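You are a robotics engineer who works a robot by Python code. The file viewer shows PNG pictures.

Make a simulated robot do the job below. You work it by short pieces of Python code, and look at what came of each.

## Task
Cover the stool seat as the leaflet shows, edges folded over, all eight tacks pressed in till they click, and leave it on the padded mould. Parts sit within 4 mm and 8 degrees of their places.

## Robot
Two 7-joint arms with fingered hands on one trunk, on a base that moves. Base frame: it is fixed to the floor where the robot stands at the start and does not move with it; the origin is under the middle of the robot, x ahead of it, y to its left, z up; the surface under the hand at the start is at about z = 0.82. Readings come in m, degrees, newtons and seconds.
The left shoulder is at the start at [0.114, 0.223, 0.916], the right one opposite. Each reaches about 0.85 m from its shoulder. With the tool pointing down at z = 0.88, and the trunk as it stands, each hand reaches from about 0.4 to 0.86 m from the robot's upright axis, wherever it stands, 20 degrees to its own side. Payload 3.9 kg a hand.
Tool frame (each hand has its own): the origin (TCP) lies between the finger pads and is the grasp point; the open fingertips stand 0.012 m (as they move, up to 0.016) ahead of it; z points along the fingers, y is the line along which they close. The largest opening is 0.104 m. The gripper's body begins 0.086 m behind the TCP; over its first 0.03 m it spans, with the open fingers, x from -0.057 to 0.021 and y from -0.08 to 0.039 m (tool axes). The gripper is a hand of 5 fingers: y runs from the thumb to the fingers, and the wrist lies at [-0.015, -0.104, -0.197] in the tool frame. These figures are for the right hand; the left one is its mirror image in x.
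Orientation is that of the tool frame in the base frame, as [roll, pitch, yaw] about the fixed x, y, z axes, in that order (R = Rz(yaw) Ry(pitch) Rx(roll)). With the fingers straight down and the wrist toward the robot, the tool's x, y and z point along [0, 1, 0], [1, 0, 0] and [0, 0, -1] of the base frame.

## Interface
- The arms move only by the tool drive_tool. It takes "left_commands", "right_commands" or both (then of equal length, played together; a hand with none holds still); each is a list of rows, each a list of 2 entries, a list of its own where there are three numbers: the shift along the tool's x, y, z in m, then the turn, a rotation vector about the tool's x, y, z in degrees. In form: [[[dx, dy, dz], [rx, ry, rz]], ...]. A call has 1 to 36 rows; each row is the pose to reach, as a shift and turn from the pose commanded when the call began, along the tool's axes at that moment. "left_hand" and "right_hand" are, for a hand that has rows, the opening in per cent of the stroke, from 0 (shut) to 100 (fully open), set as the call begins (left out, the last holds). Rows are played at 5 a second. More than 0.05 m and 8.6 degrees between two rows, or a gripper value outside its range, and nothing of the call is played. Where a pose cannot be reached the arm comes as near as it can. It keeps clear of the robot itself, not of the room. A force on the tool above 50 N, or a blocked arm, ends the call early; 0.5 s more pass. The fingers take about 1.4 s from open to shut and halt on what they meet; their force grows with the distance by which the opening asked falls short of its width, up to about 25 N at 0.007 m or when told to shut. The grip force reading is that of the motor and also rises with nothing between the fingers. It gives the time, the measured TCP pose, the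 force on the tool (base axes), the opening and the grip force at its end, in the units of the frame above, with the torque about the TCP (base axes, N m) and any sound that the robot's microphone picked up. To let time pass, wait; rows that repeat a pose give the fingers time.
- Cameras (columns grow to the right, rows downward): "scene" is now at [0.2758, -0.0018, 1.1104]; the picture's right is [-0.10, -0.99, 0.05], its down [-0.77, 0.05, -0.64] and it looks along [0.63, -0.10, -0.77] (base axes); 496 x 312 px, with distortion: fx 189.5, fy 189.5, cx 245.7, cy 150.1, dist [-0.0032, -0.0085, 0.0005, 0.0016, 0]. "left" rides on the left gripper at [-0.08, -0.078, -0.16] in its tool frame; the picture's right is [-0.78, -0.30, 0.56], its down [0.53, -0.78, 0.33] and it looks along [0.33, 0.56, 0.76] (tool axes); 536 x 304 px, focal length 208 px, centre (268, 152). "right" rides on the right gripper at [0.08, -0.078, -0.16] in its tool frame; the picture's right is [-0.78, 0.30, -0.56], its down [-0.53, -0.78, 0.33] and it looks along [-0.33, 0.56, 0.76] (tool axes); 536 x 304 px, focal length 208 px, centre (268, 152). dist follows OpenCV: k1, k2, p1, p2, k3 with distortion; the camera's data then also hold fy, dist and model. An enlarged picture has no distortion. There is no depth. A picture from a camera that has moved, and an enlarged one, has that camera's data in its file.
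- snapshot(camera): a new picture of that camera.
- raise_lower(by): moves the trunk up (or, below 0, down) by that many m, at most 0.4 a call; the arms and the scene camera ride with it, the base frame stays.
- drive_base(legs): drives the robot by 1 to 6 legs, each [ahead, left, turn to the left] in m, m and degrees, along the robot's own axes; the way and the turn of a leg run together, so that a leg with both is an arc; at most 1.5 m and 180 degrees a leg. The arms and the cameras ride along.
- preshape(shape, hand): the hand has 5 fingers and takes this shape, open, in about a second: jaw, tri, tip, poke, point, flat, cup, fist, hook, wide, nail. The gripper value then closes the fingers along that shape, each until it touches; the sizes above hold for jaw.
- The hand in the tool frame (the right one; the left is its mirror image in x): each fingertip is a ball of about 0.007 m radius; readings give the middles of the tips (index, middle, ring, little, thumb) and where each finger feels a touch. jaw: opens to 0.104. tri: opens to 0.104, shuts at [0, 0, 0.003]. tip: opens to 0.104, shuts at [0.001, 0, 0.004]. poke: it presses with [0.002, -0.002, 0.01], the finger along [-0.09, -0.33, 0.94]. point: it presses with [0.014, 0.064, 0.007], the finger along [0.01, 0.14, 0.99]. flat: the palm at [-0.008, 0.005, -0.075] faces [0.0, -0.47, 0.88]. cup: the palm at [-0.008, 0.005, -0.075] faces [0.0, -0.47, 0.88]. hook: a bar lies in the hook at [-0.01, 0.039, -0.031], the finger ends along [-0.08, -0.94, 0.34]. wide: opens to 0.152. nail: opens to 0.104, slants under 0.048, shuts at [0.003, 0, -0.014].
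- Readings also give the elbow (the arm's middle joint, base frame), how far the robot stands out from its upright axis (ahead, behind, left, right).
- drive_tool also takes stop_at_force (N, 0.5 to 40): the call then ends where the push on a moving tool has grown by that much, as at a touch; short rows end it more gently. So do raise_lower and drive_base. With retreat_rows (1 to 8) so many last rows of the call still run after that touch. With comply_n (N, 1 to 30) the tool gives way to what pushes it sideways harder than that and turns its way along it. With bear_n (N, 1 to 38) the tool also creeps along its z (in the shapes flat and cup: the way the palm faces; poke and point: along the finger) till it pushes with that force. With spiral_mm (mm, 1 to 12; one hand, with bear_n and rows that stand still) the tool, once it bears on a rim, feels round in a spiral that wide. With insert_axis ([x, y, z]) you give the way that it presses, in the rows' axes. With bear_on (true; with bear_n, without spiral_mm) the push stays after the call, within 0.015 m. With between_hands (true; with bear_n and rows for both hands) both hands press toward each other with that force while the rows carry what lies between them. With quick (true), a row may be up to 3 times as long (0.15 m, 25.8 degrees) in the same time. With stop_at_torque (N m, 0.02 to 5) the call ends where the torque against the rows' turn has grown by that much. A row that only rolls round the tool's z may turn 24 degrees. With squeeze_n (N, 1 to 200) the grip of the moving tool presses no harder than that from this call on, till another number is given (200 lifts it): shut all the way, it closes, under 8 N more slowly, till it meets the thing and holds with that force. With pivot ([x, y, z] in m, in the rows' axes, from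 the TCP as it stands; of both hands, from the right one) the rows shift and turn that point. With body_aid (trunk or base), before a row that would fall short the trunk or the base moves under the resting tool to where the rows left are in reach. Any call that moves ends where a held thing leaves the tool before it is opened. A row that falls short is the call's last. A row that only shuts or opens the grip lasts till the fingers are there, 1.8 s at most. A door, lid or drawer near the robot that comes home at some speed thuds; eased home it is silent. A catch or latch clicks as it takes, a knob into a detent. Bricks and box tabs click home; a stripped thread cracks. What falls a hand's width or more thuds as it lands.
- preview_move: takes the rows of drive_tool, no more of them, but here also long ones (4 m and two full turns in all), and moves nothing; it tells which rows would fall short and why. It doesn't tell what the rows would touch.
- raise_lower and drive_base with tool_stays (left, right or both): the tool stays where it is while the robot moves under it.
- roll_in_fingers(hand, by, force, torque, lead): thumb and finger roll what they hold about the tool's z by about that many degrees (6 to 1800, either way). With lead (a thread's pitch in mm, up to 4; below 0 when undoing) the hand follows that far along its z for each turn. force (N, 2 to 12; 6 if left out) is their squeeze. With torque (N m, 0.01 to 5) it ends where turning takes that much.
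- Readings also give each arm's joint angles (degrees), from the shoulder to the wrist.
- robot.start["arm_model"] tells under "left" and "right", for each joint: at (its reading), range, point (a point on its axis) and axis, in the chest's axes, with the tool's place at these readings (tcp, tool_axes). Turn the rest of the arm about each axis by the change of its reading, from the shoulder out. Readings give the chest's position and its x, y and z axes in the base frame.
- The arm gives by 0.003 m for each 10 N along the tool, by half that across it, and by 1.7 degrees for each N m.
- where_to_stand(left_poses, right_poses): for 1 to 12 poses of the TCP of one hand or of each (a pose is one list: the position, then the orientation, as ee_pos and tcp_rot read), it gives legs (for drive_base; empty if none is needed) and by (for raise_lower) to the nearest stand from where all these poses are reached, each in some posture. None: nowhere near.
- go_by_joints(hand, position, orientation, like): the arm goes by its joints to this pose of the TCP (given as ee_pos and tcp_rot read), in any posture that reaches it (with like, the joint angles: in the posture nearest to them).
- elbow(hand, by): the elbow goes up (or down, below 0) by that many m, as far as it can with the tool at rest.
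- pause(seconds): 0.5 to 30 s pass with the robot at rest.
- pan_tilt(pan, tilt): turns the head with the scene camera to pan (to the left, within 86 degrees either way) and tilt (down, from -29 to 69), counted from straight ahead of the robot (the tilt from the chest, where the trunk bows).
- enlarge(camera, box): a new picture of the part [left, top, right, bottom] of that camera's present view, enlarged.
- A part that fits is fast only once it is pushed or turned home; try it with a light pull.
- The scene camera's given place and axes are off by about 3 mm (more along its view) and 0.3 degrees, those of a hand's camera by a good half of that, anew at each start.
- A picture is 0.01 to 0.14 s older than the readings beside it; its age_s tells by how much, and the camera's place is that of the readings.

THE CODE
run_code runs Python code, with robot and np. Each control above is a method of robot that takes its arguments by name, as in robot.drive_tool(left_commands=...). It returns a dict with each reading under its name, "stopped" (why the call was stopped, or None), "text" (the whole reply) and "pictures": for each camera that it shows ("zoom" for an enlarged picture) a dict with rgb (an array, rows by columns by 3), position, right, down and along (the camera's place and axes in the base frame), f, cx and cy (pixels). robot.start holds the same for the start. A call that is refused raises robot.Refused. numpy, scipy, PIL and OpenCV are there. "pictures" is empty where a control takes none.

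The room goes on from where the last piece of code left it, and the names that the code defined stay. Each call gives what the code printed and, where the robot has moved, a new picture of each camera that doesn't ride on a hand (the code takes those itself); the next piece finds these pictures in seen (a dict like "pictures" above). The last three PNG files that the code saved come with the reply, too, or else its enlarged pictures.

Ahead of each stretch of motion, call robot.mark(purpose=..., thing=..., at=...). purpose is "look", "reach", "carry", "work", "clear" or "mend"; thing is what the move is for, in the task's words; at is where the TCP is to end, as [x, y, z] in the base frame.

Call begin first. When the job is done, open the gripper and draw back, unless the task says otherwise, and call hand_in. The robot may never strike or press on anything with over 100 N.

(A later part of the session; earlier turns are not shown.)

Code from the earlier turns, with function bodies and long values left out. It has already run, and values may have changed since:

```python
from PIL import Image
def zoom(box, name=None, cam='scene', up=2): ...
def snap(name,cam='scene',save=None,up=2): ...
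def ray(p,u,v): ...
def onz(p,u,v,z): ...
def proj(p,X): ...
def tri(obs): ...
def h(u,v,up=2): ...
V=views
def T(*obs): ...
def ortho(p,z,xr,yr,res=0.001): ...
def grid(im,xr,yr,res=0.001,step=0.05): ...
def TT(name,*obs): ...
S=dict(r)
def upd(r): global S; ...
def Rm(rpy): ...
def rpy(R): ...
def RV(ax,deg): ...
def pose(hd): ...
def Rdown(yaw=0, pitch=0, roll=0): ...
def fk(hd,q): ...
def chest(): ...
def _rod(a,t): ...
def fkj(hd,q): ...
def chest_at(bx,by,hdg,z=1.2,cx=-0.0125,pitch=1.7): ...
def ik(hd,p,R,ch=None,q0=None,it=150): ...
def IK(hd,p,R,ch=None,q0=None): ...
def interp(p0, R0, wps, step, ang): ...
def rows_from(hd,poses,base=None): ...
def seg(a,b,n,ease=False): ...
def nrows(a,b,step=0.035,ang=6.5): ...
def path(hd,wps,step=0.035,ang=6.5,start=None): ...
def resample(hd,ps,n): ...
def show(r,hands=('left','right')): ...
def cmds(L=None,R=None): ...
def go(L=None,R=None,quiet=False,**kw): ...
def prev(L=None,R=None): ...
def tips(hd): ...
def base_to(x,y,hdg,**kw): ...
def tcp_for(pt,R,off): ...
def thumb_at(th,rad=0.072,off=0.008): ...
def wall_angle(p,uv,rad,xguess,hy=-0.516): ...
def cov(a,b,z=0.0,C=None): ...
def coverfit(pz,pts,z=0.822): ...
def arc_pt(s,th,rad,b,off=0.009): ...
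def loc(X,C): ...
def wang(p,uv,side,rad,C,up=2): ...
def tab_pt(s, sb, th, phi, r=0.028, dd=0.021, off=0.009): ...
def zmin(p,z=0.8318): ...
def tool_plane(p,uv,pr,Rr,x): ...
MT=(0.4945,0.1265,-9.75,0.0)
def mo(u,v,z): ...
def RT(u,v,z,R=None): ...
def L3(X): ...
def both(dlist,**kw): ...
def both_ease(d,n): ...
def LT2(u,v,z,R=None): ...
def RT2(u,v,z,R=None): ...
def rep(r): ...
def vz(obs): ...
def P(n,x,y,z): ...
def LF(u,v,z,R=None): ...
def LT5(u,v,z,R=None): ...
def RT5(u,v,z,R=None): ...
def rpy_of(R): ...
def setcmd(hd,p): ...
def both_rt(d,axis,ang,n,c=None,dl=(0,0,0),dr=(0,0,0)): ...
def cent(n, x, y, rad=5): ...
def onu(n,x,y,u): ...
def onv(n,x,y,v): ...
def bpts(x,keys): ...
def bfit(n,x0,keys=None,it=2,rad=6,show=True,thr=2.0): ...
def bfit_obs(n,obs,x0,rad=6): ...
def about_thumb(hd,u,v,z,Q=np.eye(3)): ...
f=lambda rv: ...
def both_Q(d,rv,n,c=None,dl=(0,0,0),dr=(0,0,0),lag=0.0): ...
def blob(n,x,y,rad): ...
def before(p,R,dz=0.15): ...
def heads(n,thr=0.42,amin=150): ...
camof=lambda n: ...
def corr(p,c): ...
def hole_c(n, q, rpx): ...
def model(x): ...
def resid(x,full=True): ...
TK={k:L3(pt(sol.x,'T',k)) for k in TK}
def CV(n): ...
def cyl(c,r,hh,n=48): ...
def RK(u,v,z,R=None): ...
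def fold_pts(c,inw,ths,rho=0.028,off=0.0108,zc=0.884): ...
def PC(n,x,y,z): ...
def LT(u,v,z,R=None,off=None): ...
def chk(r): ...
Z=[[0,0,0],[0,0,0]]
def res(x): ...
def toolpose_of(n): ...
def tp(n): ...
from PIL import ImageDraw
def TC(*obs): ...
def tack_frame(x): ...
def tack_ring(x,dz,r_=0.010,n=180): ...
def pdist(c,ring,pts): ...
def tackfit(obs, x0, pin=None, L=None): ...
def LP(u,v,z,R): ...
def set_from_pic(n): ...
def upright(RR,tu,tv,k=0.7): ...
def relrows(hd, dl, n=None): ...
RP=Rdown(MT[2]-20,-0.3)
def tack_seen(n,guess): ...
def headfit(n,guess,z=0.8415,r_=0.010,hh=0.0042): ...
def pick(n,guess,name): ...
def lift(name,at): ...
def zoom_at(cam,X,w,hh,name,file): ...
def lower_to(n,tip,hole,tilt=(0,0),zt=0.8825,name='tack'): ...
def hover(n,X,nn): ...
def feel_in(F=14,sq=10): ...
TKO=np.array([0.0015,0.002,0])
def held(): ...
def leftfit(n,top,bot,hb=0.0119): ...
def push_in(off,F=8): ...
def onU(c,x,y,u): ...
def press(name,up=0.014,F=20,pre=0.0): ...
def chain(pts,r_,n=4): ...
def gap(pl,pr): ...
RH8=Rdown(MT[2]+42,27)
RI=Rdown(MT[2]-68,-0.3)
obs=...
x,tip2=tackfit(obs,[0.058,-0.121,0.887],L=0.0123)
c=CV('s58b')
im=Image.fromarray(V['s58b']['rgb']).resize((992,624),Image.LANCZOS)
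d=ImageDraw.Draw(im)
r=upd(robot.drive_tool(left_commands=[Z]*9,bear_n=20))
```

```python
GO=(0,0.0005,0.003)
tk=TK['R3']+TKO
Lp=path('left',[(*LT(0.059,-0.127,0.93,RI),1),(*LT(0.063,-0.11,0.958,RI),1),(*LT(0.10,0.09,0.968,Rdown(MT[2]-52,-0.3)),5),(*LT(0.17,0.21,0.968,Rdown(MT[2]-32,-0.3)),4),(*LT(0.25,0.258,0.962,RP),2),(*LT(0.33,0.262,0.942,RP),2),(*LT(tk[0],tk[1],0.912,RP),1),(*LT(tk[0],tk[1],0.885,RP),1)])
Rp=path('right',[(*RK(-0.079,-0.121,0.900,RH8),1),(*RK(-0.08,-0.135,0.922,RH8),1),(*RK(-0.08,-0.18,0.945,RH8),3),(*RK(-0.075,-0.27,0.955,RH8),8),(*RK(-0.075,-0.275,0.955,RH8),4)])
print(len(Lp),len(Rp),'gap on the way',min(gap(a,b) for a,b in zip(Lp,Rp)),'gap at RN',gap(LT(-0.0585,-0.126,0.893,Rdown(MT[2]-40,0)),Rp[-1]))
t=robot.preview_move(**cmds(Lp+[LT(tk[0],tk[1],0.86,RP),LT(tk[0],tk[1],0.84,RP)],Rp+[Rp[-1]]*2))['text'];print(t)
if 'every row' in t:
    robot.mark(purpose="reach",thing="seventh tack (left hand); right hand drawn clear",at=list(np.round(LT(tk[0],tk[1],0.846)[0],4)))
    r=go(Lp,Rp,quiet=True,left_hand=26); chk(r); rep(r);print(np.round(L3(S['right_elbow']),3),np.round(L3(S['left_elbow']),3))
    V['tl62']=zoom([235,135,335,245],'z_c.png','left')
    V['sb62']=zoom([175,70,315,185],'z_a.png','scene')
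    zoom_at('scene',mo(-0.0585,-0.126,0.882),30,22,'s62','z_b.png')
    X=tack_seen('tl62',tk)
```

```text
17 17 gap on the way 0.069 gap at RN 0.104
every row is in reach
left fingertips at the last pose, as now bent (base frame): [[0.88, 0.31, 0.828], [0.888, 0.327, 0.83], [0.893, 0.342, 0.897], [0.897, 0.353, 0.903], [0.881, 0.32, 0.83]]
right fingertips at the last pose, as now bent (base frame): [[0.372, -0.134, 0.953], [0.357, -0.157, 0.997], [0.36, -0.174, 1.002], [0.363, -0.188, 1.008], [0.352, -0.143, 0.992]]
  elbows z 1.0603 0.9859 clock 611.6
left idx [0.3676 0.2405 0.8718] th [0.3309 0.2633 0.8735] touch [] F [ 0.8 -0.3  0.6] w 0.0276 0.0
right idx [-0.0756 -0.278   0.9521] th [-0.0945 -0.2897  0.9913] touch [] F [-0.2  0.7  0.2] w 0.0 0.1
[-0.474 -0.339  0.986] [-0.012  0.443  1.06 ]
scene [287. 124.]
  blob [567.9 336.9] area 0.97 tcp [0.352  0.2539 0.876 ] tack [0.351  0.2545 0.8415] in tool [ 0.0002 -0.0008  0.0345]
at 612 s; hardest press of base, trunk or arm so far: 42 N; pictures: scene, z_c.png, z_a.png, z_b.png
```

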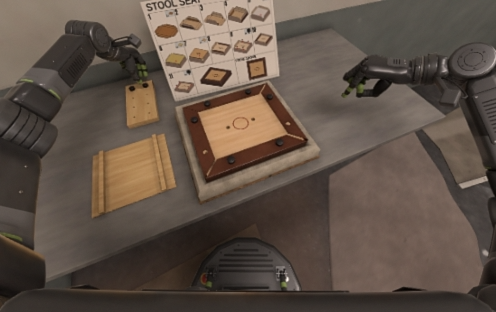

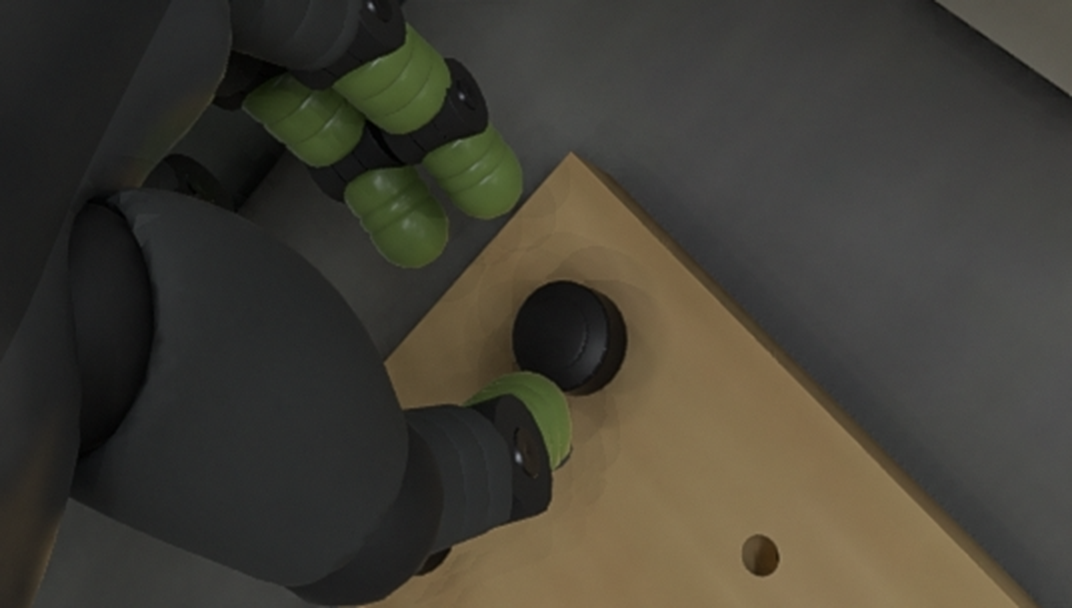

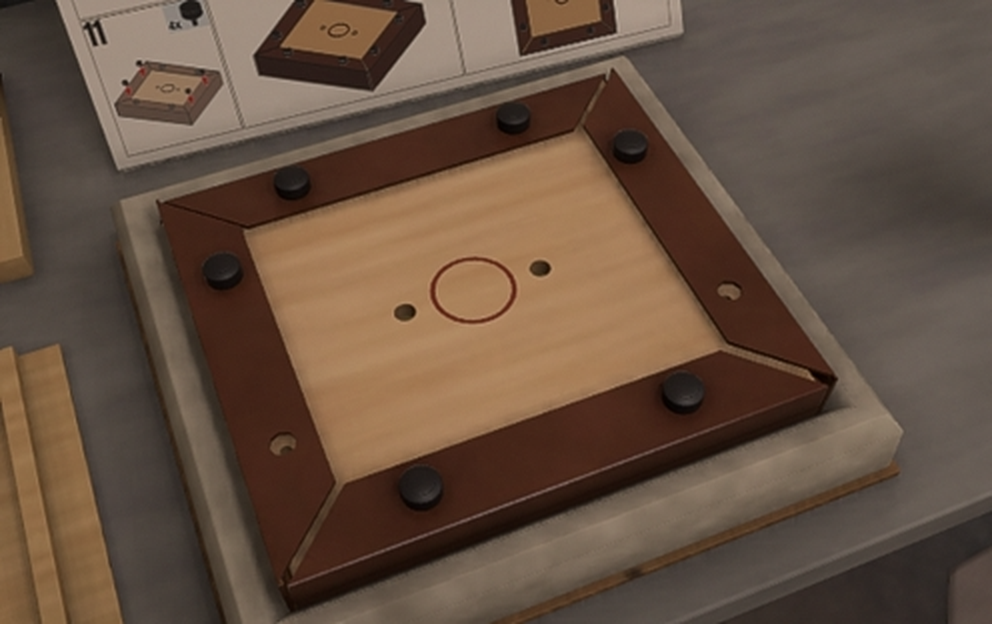

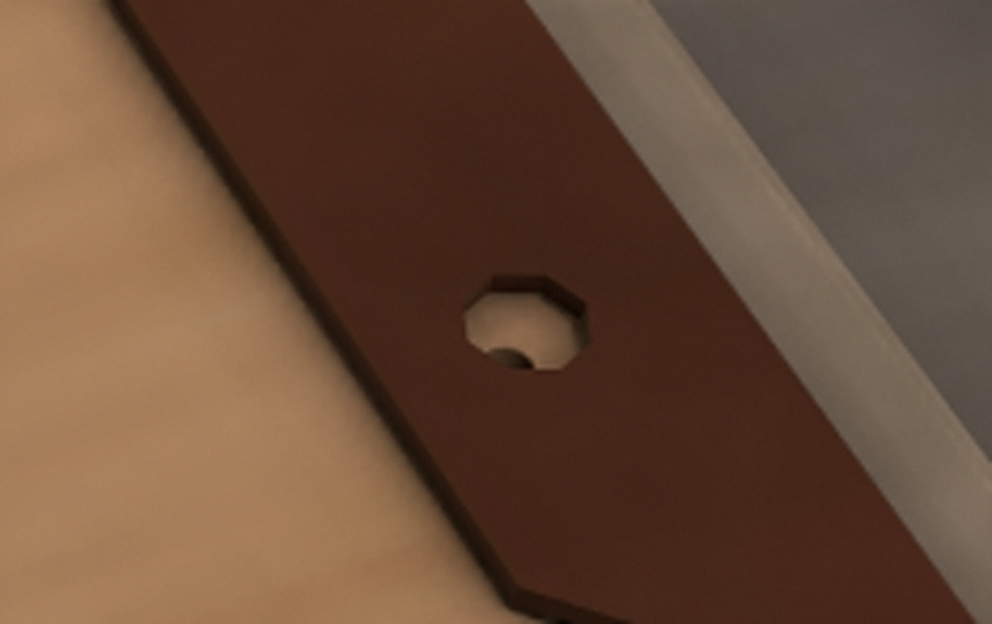

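```python
print('RN flap',PC('s62',527,322,0.8835),'board',PC('s62',508,367,0.8795))
e=hover('tl62',X-[0.0002,0.0002,0],'tl63');ok=False
if np.hypot(e[0]-0.001,e[1]-0.0007)<0.0035 and e[2]>0.0085:
    pick('tl63',tk,'seventh tack');lift('seventh tack',mo(-0.0585,-0.126,0.905));ok=held()
if ok:
    GO=(0,0,0.003);tgt=(-0.059,-0.126);RI=Rdown(MT[2]-45,-0.3)
    Lp=path('left',[(*LT(0.346,0.256,0.912,RP),1),(*LT(0.32,0.26,0.938,RP),1),(*LT(0.22,0.255,0.948,RP),3),(*LT(0.13,0.17,0.95,Rdown(MT[2]-28,-0.3)),4),(*LT(-0.025,-0.075,0.95,RI),8),(*LT(-0.052,-0.116,0.94,RI),2),(*LT(*tgt,0.926,RI),1)])
    t=robot.preview_move(**cmds(Lp+[LT(*tgt,0.89,RI)],None))['text'];print(t)
    if 'every row' in t:
        r=go(L=Lp,quiet=True); chk(r); rep(r)
        V['tl64']=zoom([262,170,312,205],'z_c.png','left')
        zoom_at('right',mo(*tgt,0.900),56,42,'tr64','z_a.png')
        zoom_at('scene',mo(*tgt,0.900),40,28,'s64','z_b.png')
```

```text
RN flap [-0.0586 -0.129   0.8835] board [-0.0605 -0.1265  0.8795]
  elbows z 1.0498 0.9859 clock 612.7
  blob [502.9 312.8] area 1.01 tcp [0.3491 0.254  0.8551] tack [0.3502 0.2551 0.8415] in tool [0.0014 0.0008 0.0136]
  blob [502.9 312.8] shift [0.0004 0.0001 0.0048]
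  elbows z 1.0456 0.987 clock 614.0
[[0.364, 0.2408, 0.8463], [0.3717, 0.2565, 0.8463], [0.3286, 0.2634, 0.8469]] [-0.6, 0.4, 8.0]
  elbows z 1.047 0.987 clock 615.4
[[0.357, 0.243, 0.8466], [0.3637, 0.2587, 0.8469], [0.3333, 0.2612, 0.8482]] [-2.5, 0.8, 6.9] 0.0128 [[-0.009, 0.0127, 0.004], [0.008, 0.0136, 0.0037], [0.0253, -0.0069, -0.0598], [0.0364, -0.0082, -0.0647], [-0.0001, -0.0158, 0.0026]]
  elbows z 1.0604 0.987 clock 617.2
left idx [0.3594 0.2431 0.8848] th [0.3357 0.2612 0.8864] touch [array([0.3572, 0.2477, 0.8846]), array([0.3609, 0.2587, 0.8849]), array([0.3414, 0.2601, 0.8845])] F [ 0.2 -0.4  0.1] w 0.0131 5.1
right idx [-0.0757 -0.2785  0.9522] th [-0.0946 -0.2902  0.9914] touch [] F [ 0.9 -0.3  0.3] w 0.0 0.0
every row is in reach
left fingertips at the last pose, as now bent (base frame): [[0.415, -0.004, 0.888], [0.429, 0.005, 0.888], [0.432, 0.031, 0.956], [0.442, 0.038, 0.961], [0.406, 0.025, 0.889]]
  elbows z 1.0602 0.987 clock 622.2
left idx [-0.0585 -0.1422  0.9239] th [-0.0716 -0.1159  0.9259] touch [array([-0.0593, -0.1369,  0.9245]), array([-0.0494, -0.1294,  0.9242]), array([-0.067 , -0.119 ,  0.9243])] F [-0.1 -0.4  1.1] w 0.013 5.0
right idx [-0.0757 -0.2785  0.9521] th [-0.0946 -0.2902  0.9913] touch [] F [-0.1 -0.1 -0.5] w 0.0 0.1
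right [180. 117.]
scene [288. 120.]
at 622 s; hardest press of base, trunk or arm so far: 42 N; pictures: scene, z_c.png, z_a.png, z_b.png
```

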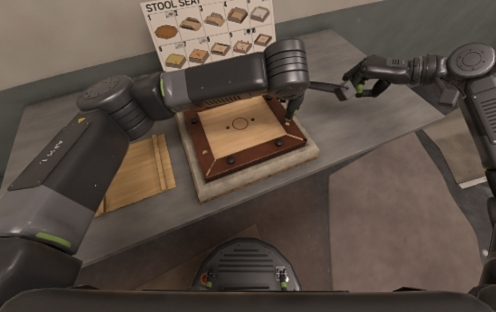

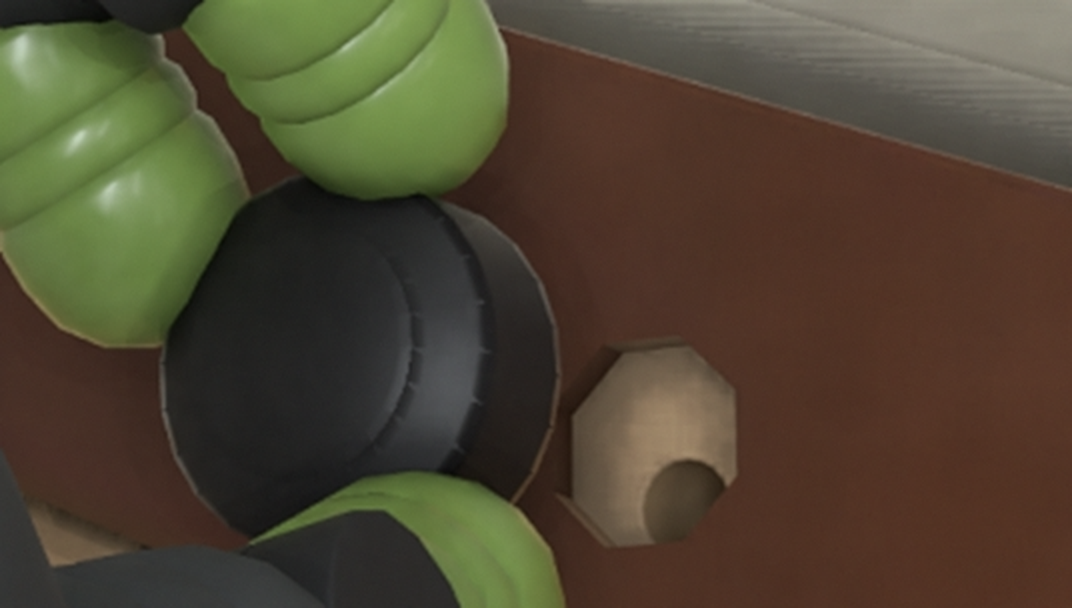

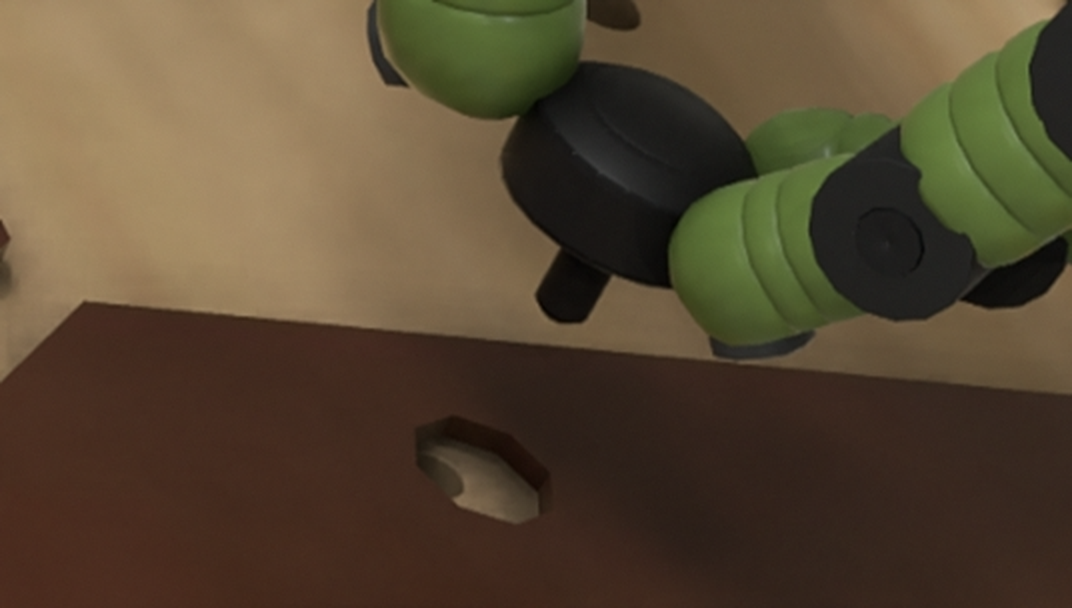

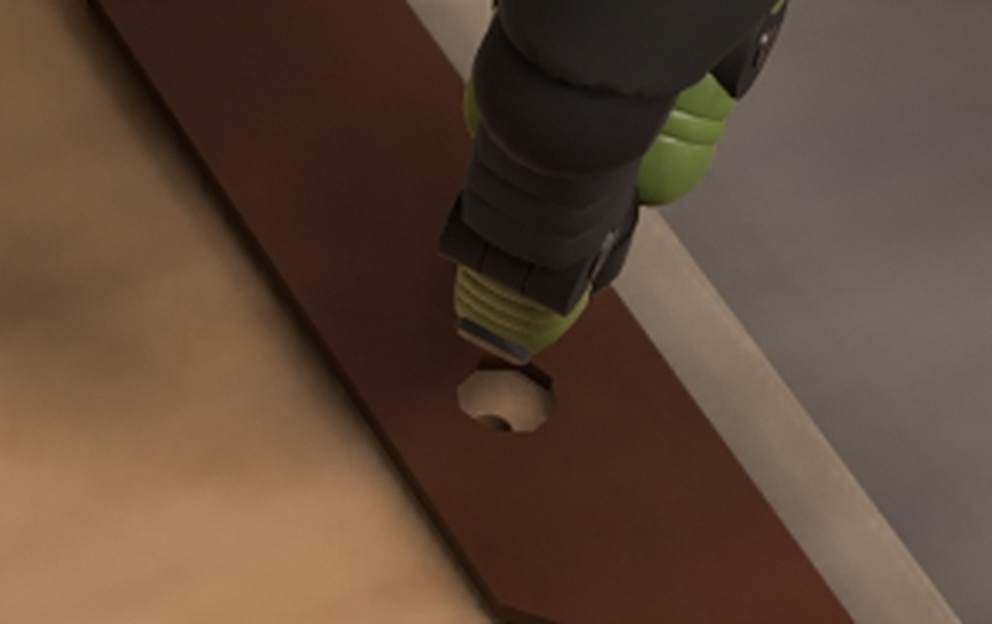

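```python
top=[(160,385),(170,440),(198,495),(240,533),(166,335),(245,205),(300,178),(440,203),(476,260),(493,330),(488,400),(466,455)];bot=[(485,218),(525,258),(552,315),(559,372),(549,435),(522,490)]
x,tip=leftfit('tl64',top,bot)
obs=[('tl64','top',top),('tl64','bot',bot),('tr64','bot',[(501,160),(510,195),(540,230),(570,252),(620,278),(665,288)]),('tr64','top',[(545,115),(575,152),(610,183),(660,210),(595,62),(650,74),(705,108),(745,150)]),('tr64','pin',(561,303))]
x2,tip2=tackfit(obs,tip+[0,0,0.012],L=0.0123)
for z in (0.878,0.8795,0.881): print(z,'board L',PC('tl64',687,509,z)[:2],'R',PC('tr64',433,478,z)[:2],'S',PC('s64',490,433,z)[:2])
for z in (0.883,0.885): print(z,'flap L',PC('tl64',648,442,z)[:2],'R',PC('tr64',482,469,z)[:2],'S',PC('s64',507,395,z)[:2])
print('tri flap',np.round(L3(TC(('tl64',648,442),('tr64',482,469))[0]),4),'board',np.round(L3(TC(('tl64',687,509),('tr64',433,478))[0]),4))
```

```text
tl64 head [-0.0599 -0.1279  0.9159] tilt [-5.9  0.9] tip [-0.0587 -0.1281  0.9037] in tool [0.0006 0.0005 0.0241] rms 0.21
head bottom [-0.0596 -0.1277  0.9147] tilt [-3.5 -1.3] h,L [0.0084 0.0122] pin tip [-0.0588 -0.1274  0.9025] rms 0.24
0.878 board L [-0.0597 -0.1263] R [-0.0596 -0.1258] S [-0.0602 -0.1267]
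0.8795 board L [-0.0605 -0.1263] R [-0.061  -0.1274] S [-0.0612 -0.1259]
0.881 board L [-0.0613 -0.1264] R [-0.0625 -0.1289] S [-0.0622 -0.125 ]
0.883 flap L [-0.0583 -0.1294] R [-0.0586 -0.1295] S [-0.0587 -0.1292]
0.885 flap L [-0.0594 -0.1294] R [-0.0605 -0.1315] S [-0.06  -0.128]
tri flap [-0.0584 -0.1294  0.883 ] board [-0.06   -0.1263  0.8784]
at 622 s; hardest press of base, trunk or arm so far: 42 N; pictures: none, as the robot has not moved
```

```python
tip=(tip+tip2)/2
pp,RR=tp('tl64');off=RR.T@(mo(*tip)-pp);Rn=upright(RR,-4.7,-0.2,k=0.9);setcmd('left',(pp,RR))
pts=[(-0.0588,-0.128,0.897),(-0.0590,-0.1282,0.890),(-0.0592,-0.128,0.885),(-0.0594,-0.1277,0.8815)]
Lp=[(tcp_for(mo(*q),Rn,off),Rn) for q in pts]
robot.mark(purpose="work",thing="seventh tack into the right flap's near hole",at=list(np.round(Lp[-1][0]-[0,0,0.011],4)))
r=go(L=Lp,quiet=True,stop_at_force=4); chk(r); print('F',S['left_force'],'pin',np.round(L3(pose('left')[0]+pose('left')[1]@off),4))
V['tl65']=zoom([262,170,312,205],'z_c.png','left')
zoom_at('right',mo(*tgt,0.890),44,33,'tr65','z_a.png')
```

```text
elbows z 1.0482 0.9843 clock 623.6
F [0.9, 1.3, 0.0] pin [-0.0597 -0.1256  0.8822]
right [177. 122.]
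at 624 s; hardest press of base, trunk or arm so far: 42 N; pictures: scene, z_c.png, z_a.png
```

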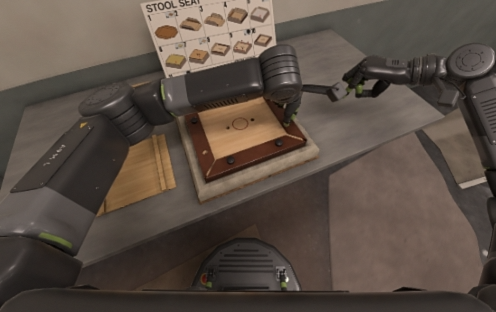

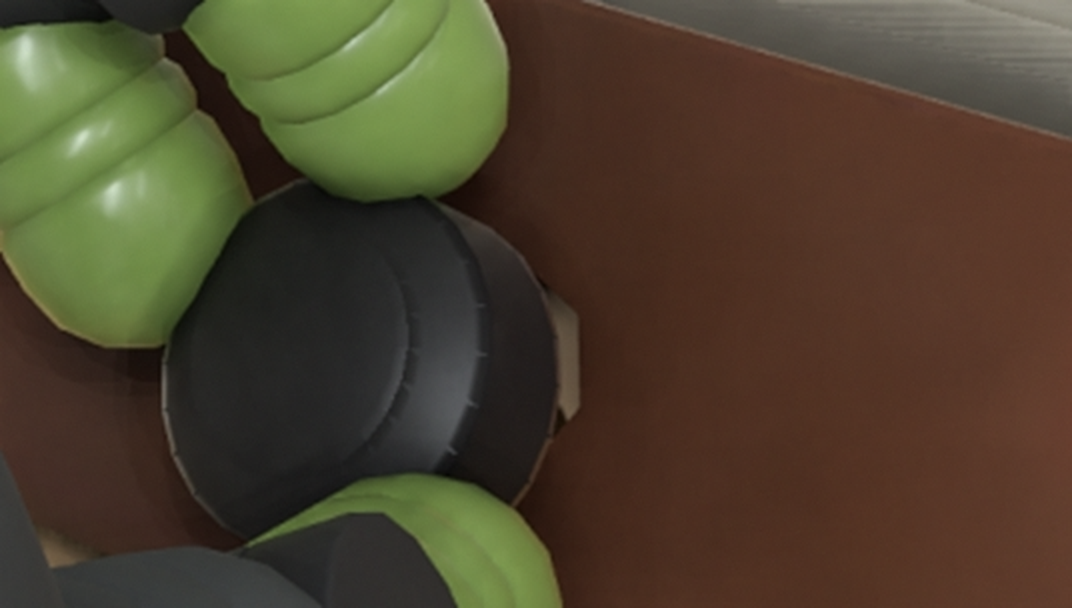

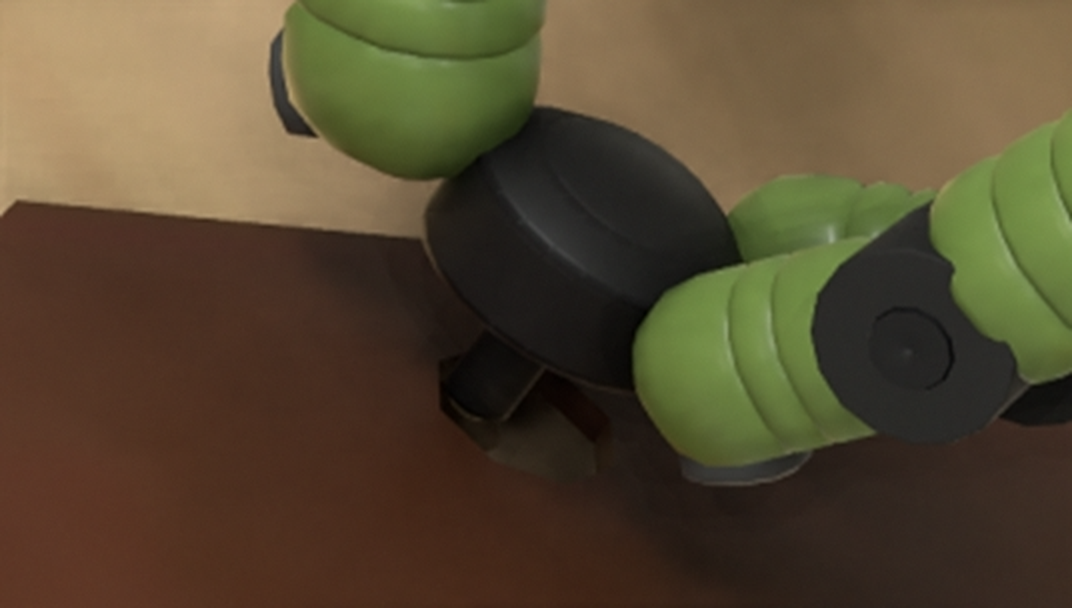

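```python
top=[(162,388),(172,445),(198,497),(240,537),(168,338),(248,208),(300,181),(436,205),(472,260),(488,330),(483,400),(458,460)];bot=[(480,220),(520,258),(550,315),(558,372),(548,440),(520,495)]
obs=[('tl65','top',top),('tl65','bot',bot),('tr65','bot',[(423,222),(432,260),(460,300),(490,330),(560,375),(620,392)]),('tr65','top',[(485,165),(515,213),(555,255),(610,293),(550,107),(610,122),(675,165),(725,220)]),('tr65','pin',(478,393))]
x2,tip2=tackfit(obs,[-0.06,-0.126,0.894],L=0.0123)
fh=PC('tr65',525,414,0.883);print('flap hole R',fh,'-> board hole',fh[:2]+[-0.0016,0.0031])
print('left: flap hole edge now',PC('tl65',580,360,0.883)[:2],'before',PC('tl64',737,438,0.883)[:2])
```

```text
head bottom [-0.0597 -0.1267  0.8938] tilt [ 2.1 -2.2] h,L [0.0083 0.0121] pin tip [-0.0602 -0.1262  0.8817] rms 0.22
flap hole R [-0.0584 -0.1294  0.883 ] -> board hole [-0.06   -0.1263]
left: flap hole edge now [-0.0647 -0.1317] before [-0.0641 -0.1316]
at 624 s; hardest press of base, trunk or arm so far: 42 N; pictures: none, as the robot has not moved
```

```python
r=upd(robot.drive_tool(left_commands=relrows('left',[(0.0001,0,-0.002),(0.0002,0,-0.004)]+[(0.0004,0.0003,-0.004)]*4),left_hand=0,squeeze_n=8,bear_n=11)); chk(r)
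p,R_=pose('left');q=L3(p+R_@off);print('pin',np.round(q,4),'F',S['left_force'],'w',S['left_width'],'balls z',np.round(tips('left')[[0,1,4],2],4));rep(r)
V['tl66']=zoom([262,170,312,205],'z_c.png','left')
zoom_at('right',mo(*tgt,0.890),44,33,'tr66','z_a.png')
```

```text
elbows z 1.0464 0.9864 clock 625.0
pin [-0.0602 -0.1253  0.874 ] F [-1.3, 1.2, 9.6] w 0.0129 balls z [0.8945 0.8941 0.8963]
left idx [-0.0578 -0.1398  0.8945] th [-0.0704 -0.1129  0.8963] touch [array([-0.059 , -0.1338,  0.8956]), array([-0.0484, -0.1265,  0.8951]), array([-0.0652, -0.1166,  0.8964])] F [-1.5  1.   9.6] w 0.0129 8.4
right idx [-0.076  -0.2782  0.9522] th [-0.0949 -0.2899  0.9914] touch [] F [-0.   1.4 -0.3] w 0.0 0.1
right [177. 122.]
at 625 s; hardest press of base, trunk or arm so far: 42 N; pictures: scene, z_c.png, z_a.png
```

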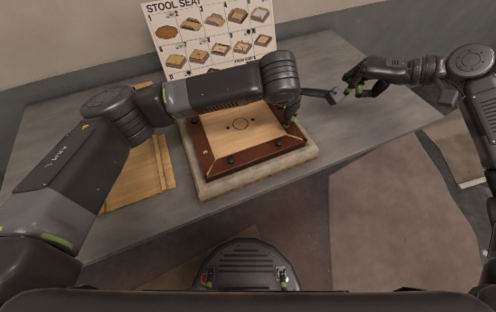

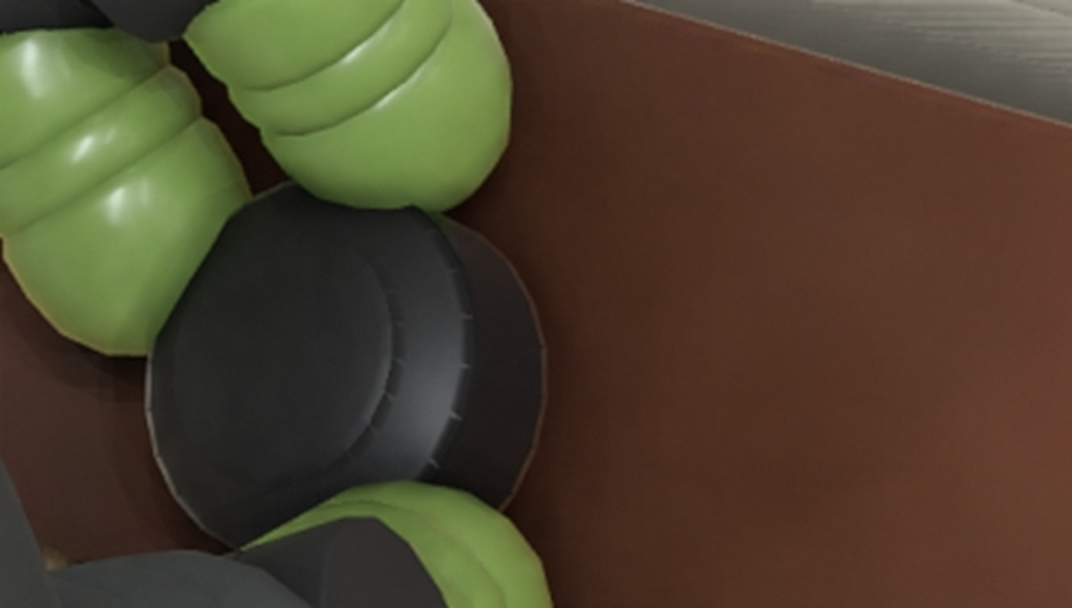

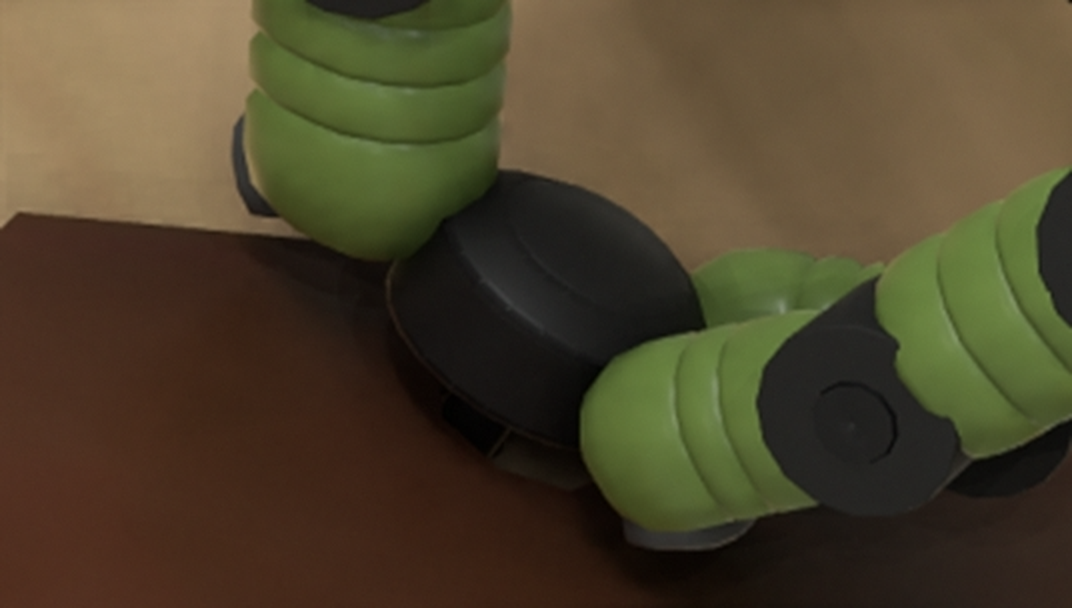

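```python
r=upd(robot.drive_tool(left_commands=relrows('left',[(-0.0004,0.0003,0)]*3),left_hand=0,squeeze_n=12,bear_n=14)); chk(r)
p,R_=pose('left');q=L3(p+R_@off);print('pin',np.round(q,4),'F',S['left_force'],'w',S['left_width'],'balls z',np.round(tips('left')[[0,1,4],2],4))
def regroup(name,up):
    robot.mark(purpose="work",thing=name,at=list(np.round(pose('left')[0]+[0,0,0.008],4)))
    r=upd(robot.drive_tool(left_commands=relrows('left',[(0,0,z) for z in (0.005,0.009,0.016,up)]),left_hand=20)); chk(r)
    print('  up',np.round([L3(t) for t in tips('left')[[0,1,4]]],4).tolist(),S['left_force'],S['left_width'])
    if tips('left')[[0,1,4],2].min()<0.904: print('too low');return
    r=upd(robot.drive_tool(left_commands=[Z],left_hand=0,squeeze_n=15)); chk(r)
    print('  shut',np.round([L3(t) for t in tips('left')[[0,1,4]]],4).tolist(),S['left_force'],S['left_fingertips'])
regroup("seventh tack pressed home",0.0225)
V['tl67']=zoom([262,170,312,215],'z_c.png','left')
zoom_at('right',mo(*tgt,0.890),44,33,'tr67','z_a.png')
zoom_at('scene',mo(*tgt,0.895),30,22,'s67','z_b.png')
```

```text
elbows z 1.0435 0.9864 clock 625.8
pin [-0.0599 -0.127   0.8726] F [0.7, 0.5, 12.3] w 0.0132 balls z [0.8931 0.8927 0.8948]
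  elbows z 1.0484 0.9857 clock 627.1
  up [[-0.0532, -0.1444, 0.9078], [-0.0409, -0.1324, 0.907], [-0.0714, -0.1125, 0.9098]] [0.5, 0.0, 0.0] 0.0198
  elbows z 1.0484 0.9857 clock 628.5
  shut [[-0.0618, -0.1354, 0.9096], [-0.0503, -0.1228, 0.9082], [-0.0599, -0.1246, 0.9102]] [-1.0, 0.8, 0.1] [[-0.0091, 0.0042, 0.0025], [0.008, 0.0036, 0.0031], [0.025, -0.0074, -0.0584], [0.036, -0.0077, -0.0638], [-0.0001, -0.0021, 0.0018]]
right [177. 122.]
scene [287. 122.]
at 628 s; hardest press of base, trunk or arm so far: 42 N; pictures: scene, z_c.png, z_a.png, z_b.png
```

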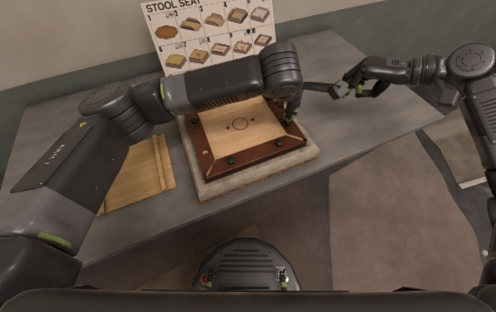

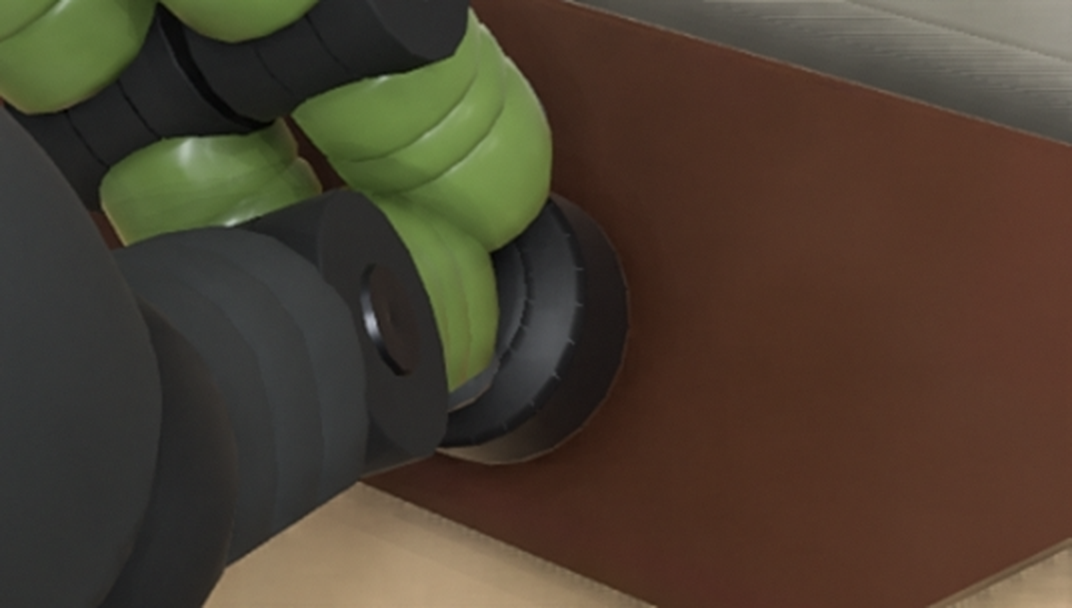

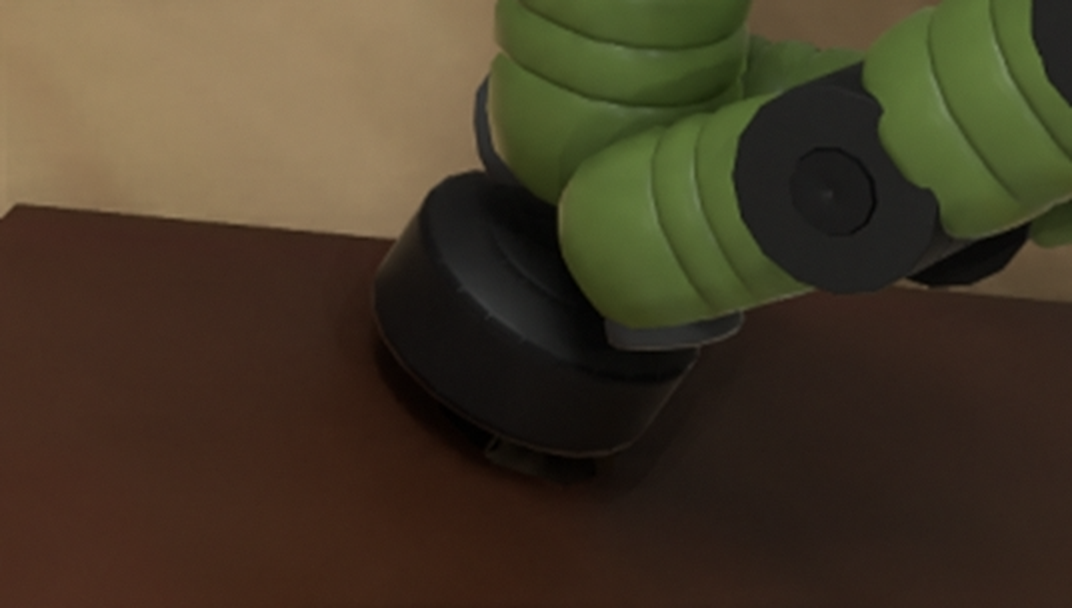

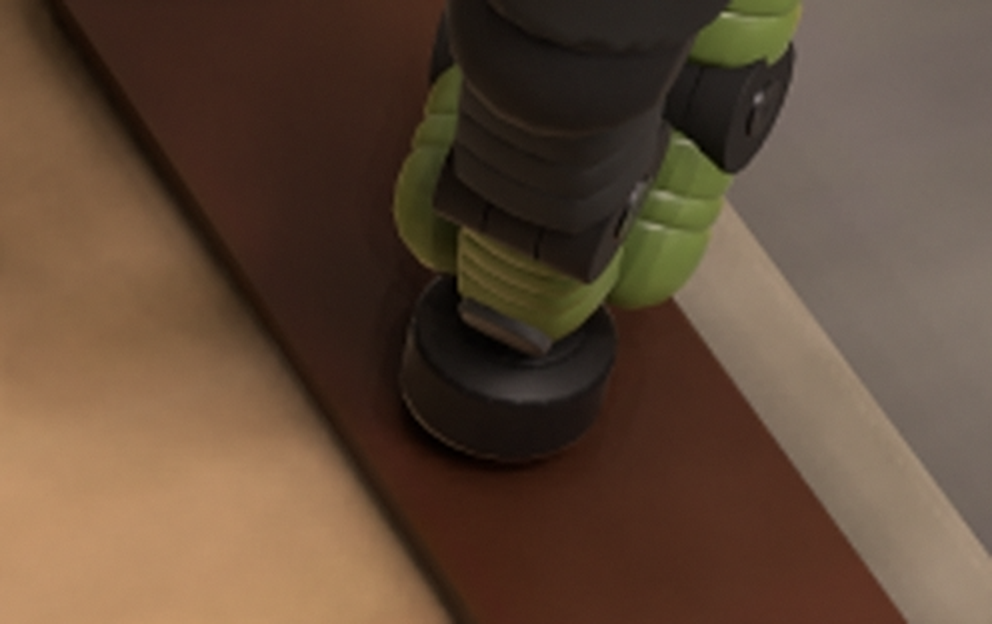

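```python
r=upd(robot.drive_tool(left_commands=relrows('left',[(0.001,-0.0015,-0.002)]*9),bear_n=20)); chk(r); rep(r);print(S['left_fingertips'],r.get('left_mean force'))
zoom_at('right',mo(*tgt,0.890),44,33,'tr68','z_a.png')
```

```text
>> heard: snap
  elbows z 1.0444 0.9867 clock 630.4
left idx [-0.0619 -0.1364  0.9008] th [-0.0612 -0.1268  0.9026] touch [array([-0.0636, -0.1261,  0.8968])] F [-1.5  4.7 20.5] w 0.0001 15.1
right idx [-0.0766 -0.2761  0.9547] th [-0.0955 -0.2878  0.9939] touch [] F [-0.2 -0.7 -0.2] w 0.0 0.1
[[-0.0074, 0.0053, 0.0034], [0.0101, 0.0, 0.0024], [0.0253, -0.0053, -0.0665], [0.036, -0.0056, -0.0707], [-0.0002, -0.0011, 0.0015]] [-0.78, 3.39, 16.29]
right [178. 124.]
at 630 s; hardest press of base, trunk or arm so far: 42 N; pictures: scene, z_a.png
```

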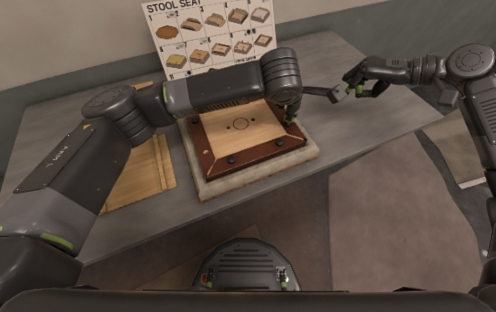

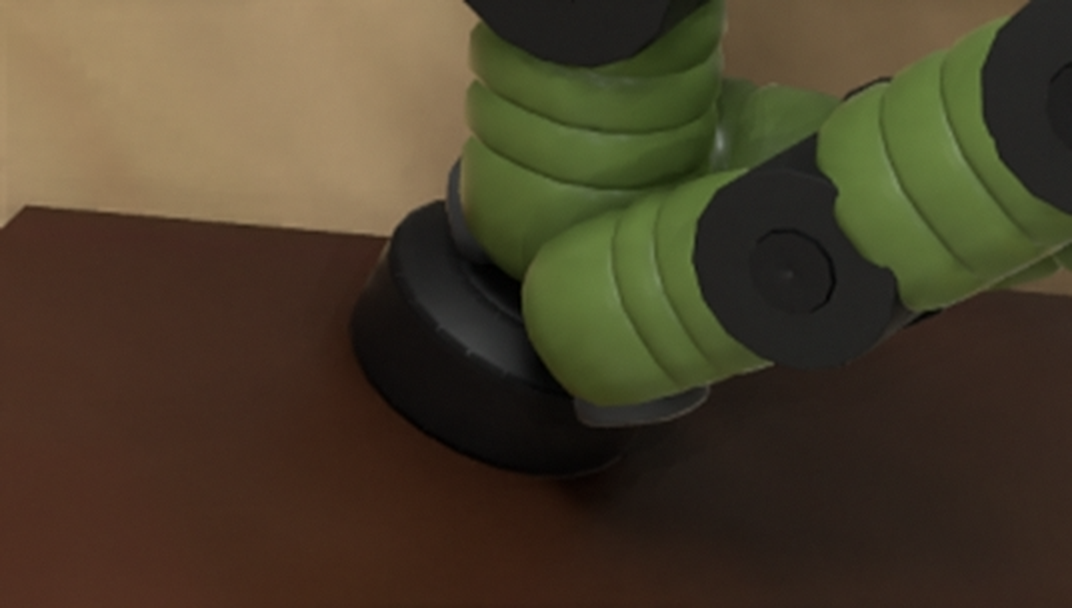

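```python
GO=(0,0.0005,0.003)
tk=TK['L3']+TKO
Lp=path('left',[(*LT(-0.060,-0.126,0.93,RI),1),(*LT(-0.048,-0.108,0.958,RI),1),(*LT(0.11,0.15,0.968,Rdown(MT[2]-28,-0.3)),7),(*LT(0.22,0.265,0.966,RP),4),(*LT(0.33,0.30,0.942,RP),3),(*LT(tk[0],tk[1],0.912,RP),1),(*LT(tk[0],tk[1],0.885,RP),1)])
t=robot.preview_move(**cmds(Lp+[LT(tk[0],tk[1],0.86,RP),LT(tk[0],tk[1],0.84,RP)],None))['text'];print(t)
if 'every row' in t:
    robot.mark(purpose="reach",thing="eighth tack",at=list(np.round(LT(tk[0],tk[1],0.846)[0],4)))
    r=go(Lp,None,quiet=True,left_hand=26); chk(r); rep(r);print(np.round(L3(S['left_elbow']),3))
    V['tl69']=zoom([235,135,335,245],'z_c.png','left')
    V['sb69']=zoom([175,70,315,185],'z_a.png','scene')
    X=tack_seen('tl69',tk)
```

```text
every row is in reach
left fingertips at the last pose, as now bent (base frame): [[0.893, 0.358, 0.829], [0.898, 0.376, 0.831], [0.902, 0.391, 0.899], [0.907, 0.402, 0.903], [0.891, 0.369, 0.831]]
  elbows z 1.0556 0.9887 clock 634.5
left idx [0.3654 0.2918 0.8757] th [0.3294 0.314  0.8761] touch [] F [-0.3  0.8  0.4] w 0.0288 0.1
right idx [-0.0766 -0.278   0.9535] th [-0.0954 -0.2897  0.9927] touch [] F [ 0.5 -0.   0.4] w 0.0 0.0
[-0.022  0.47   1.056]
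  blob [570.5 323.2] area 1.0 tcp [0.3512 0.3054 0.8786] tack [0.3529 0.3046 0.8415] in tool [-0.0003  0.0024  0.0371]
at 635 s; hardest press of base, trunk or arm so far: 42 N; pictures: scene, z_c.png, z_a.png
```

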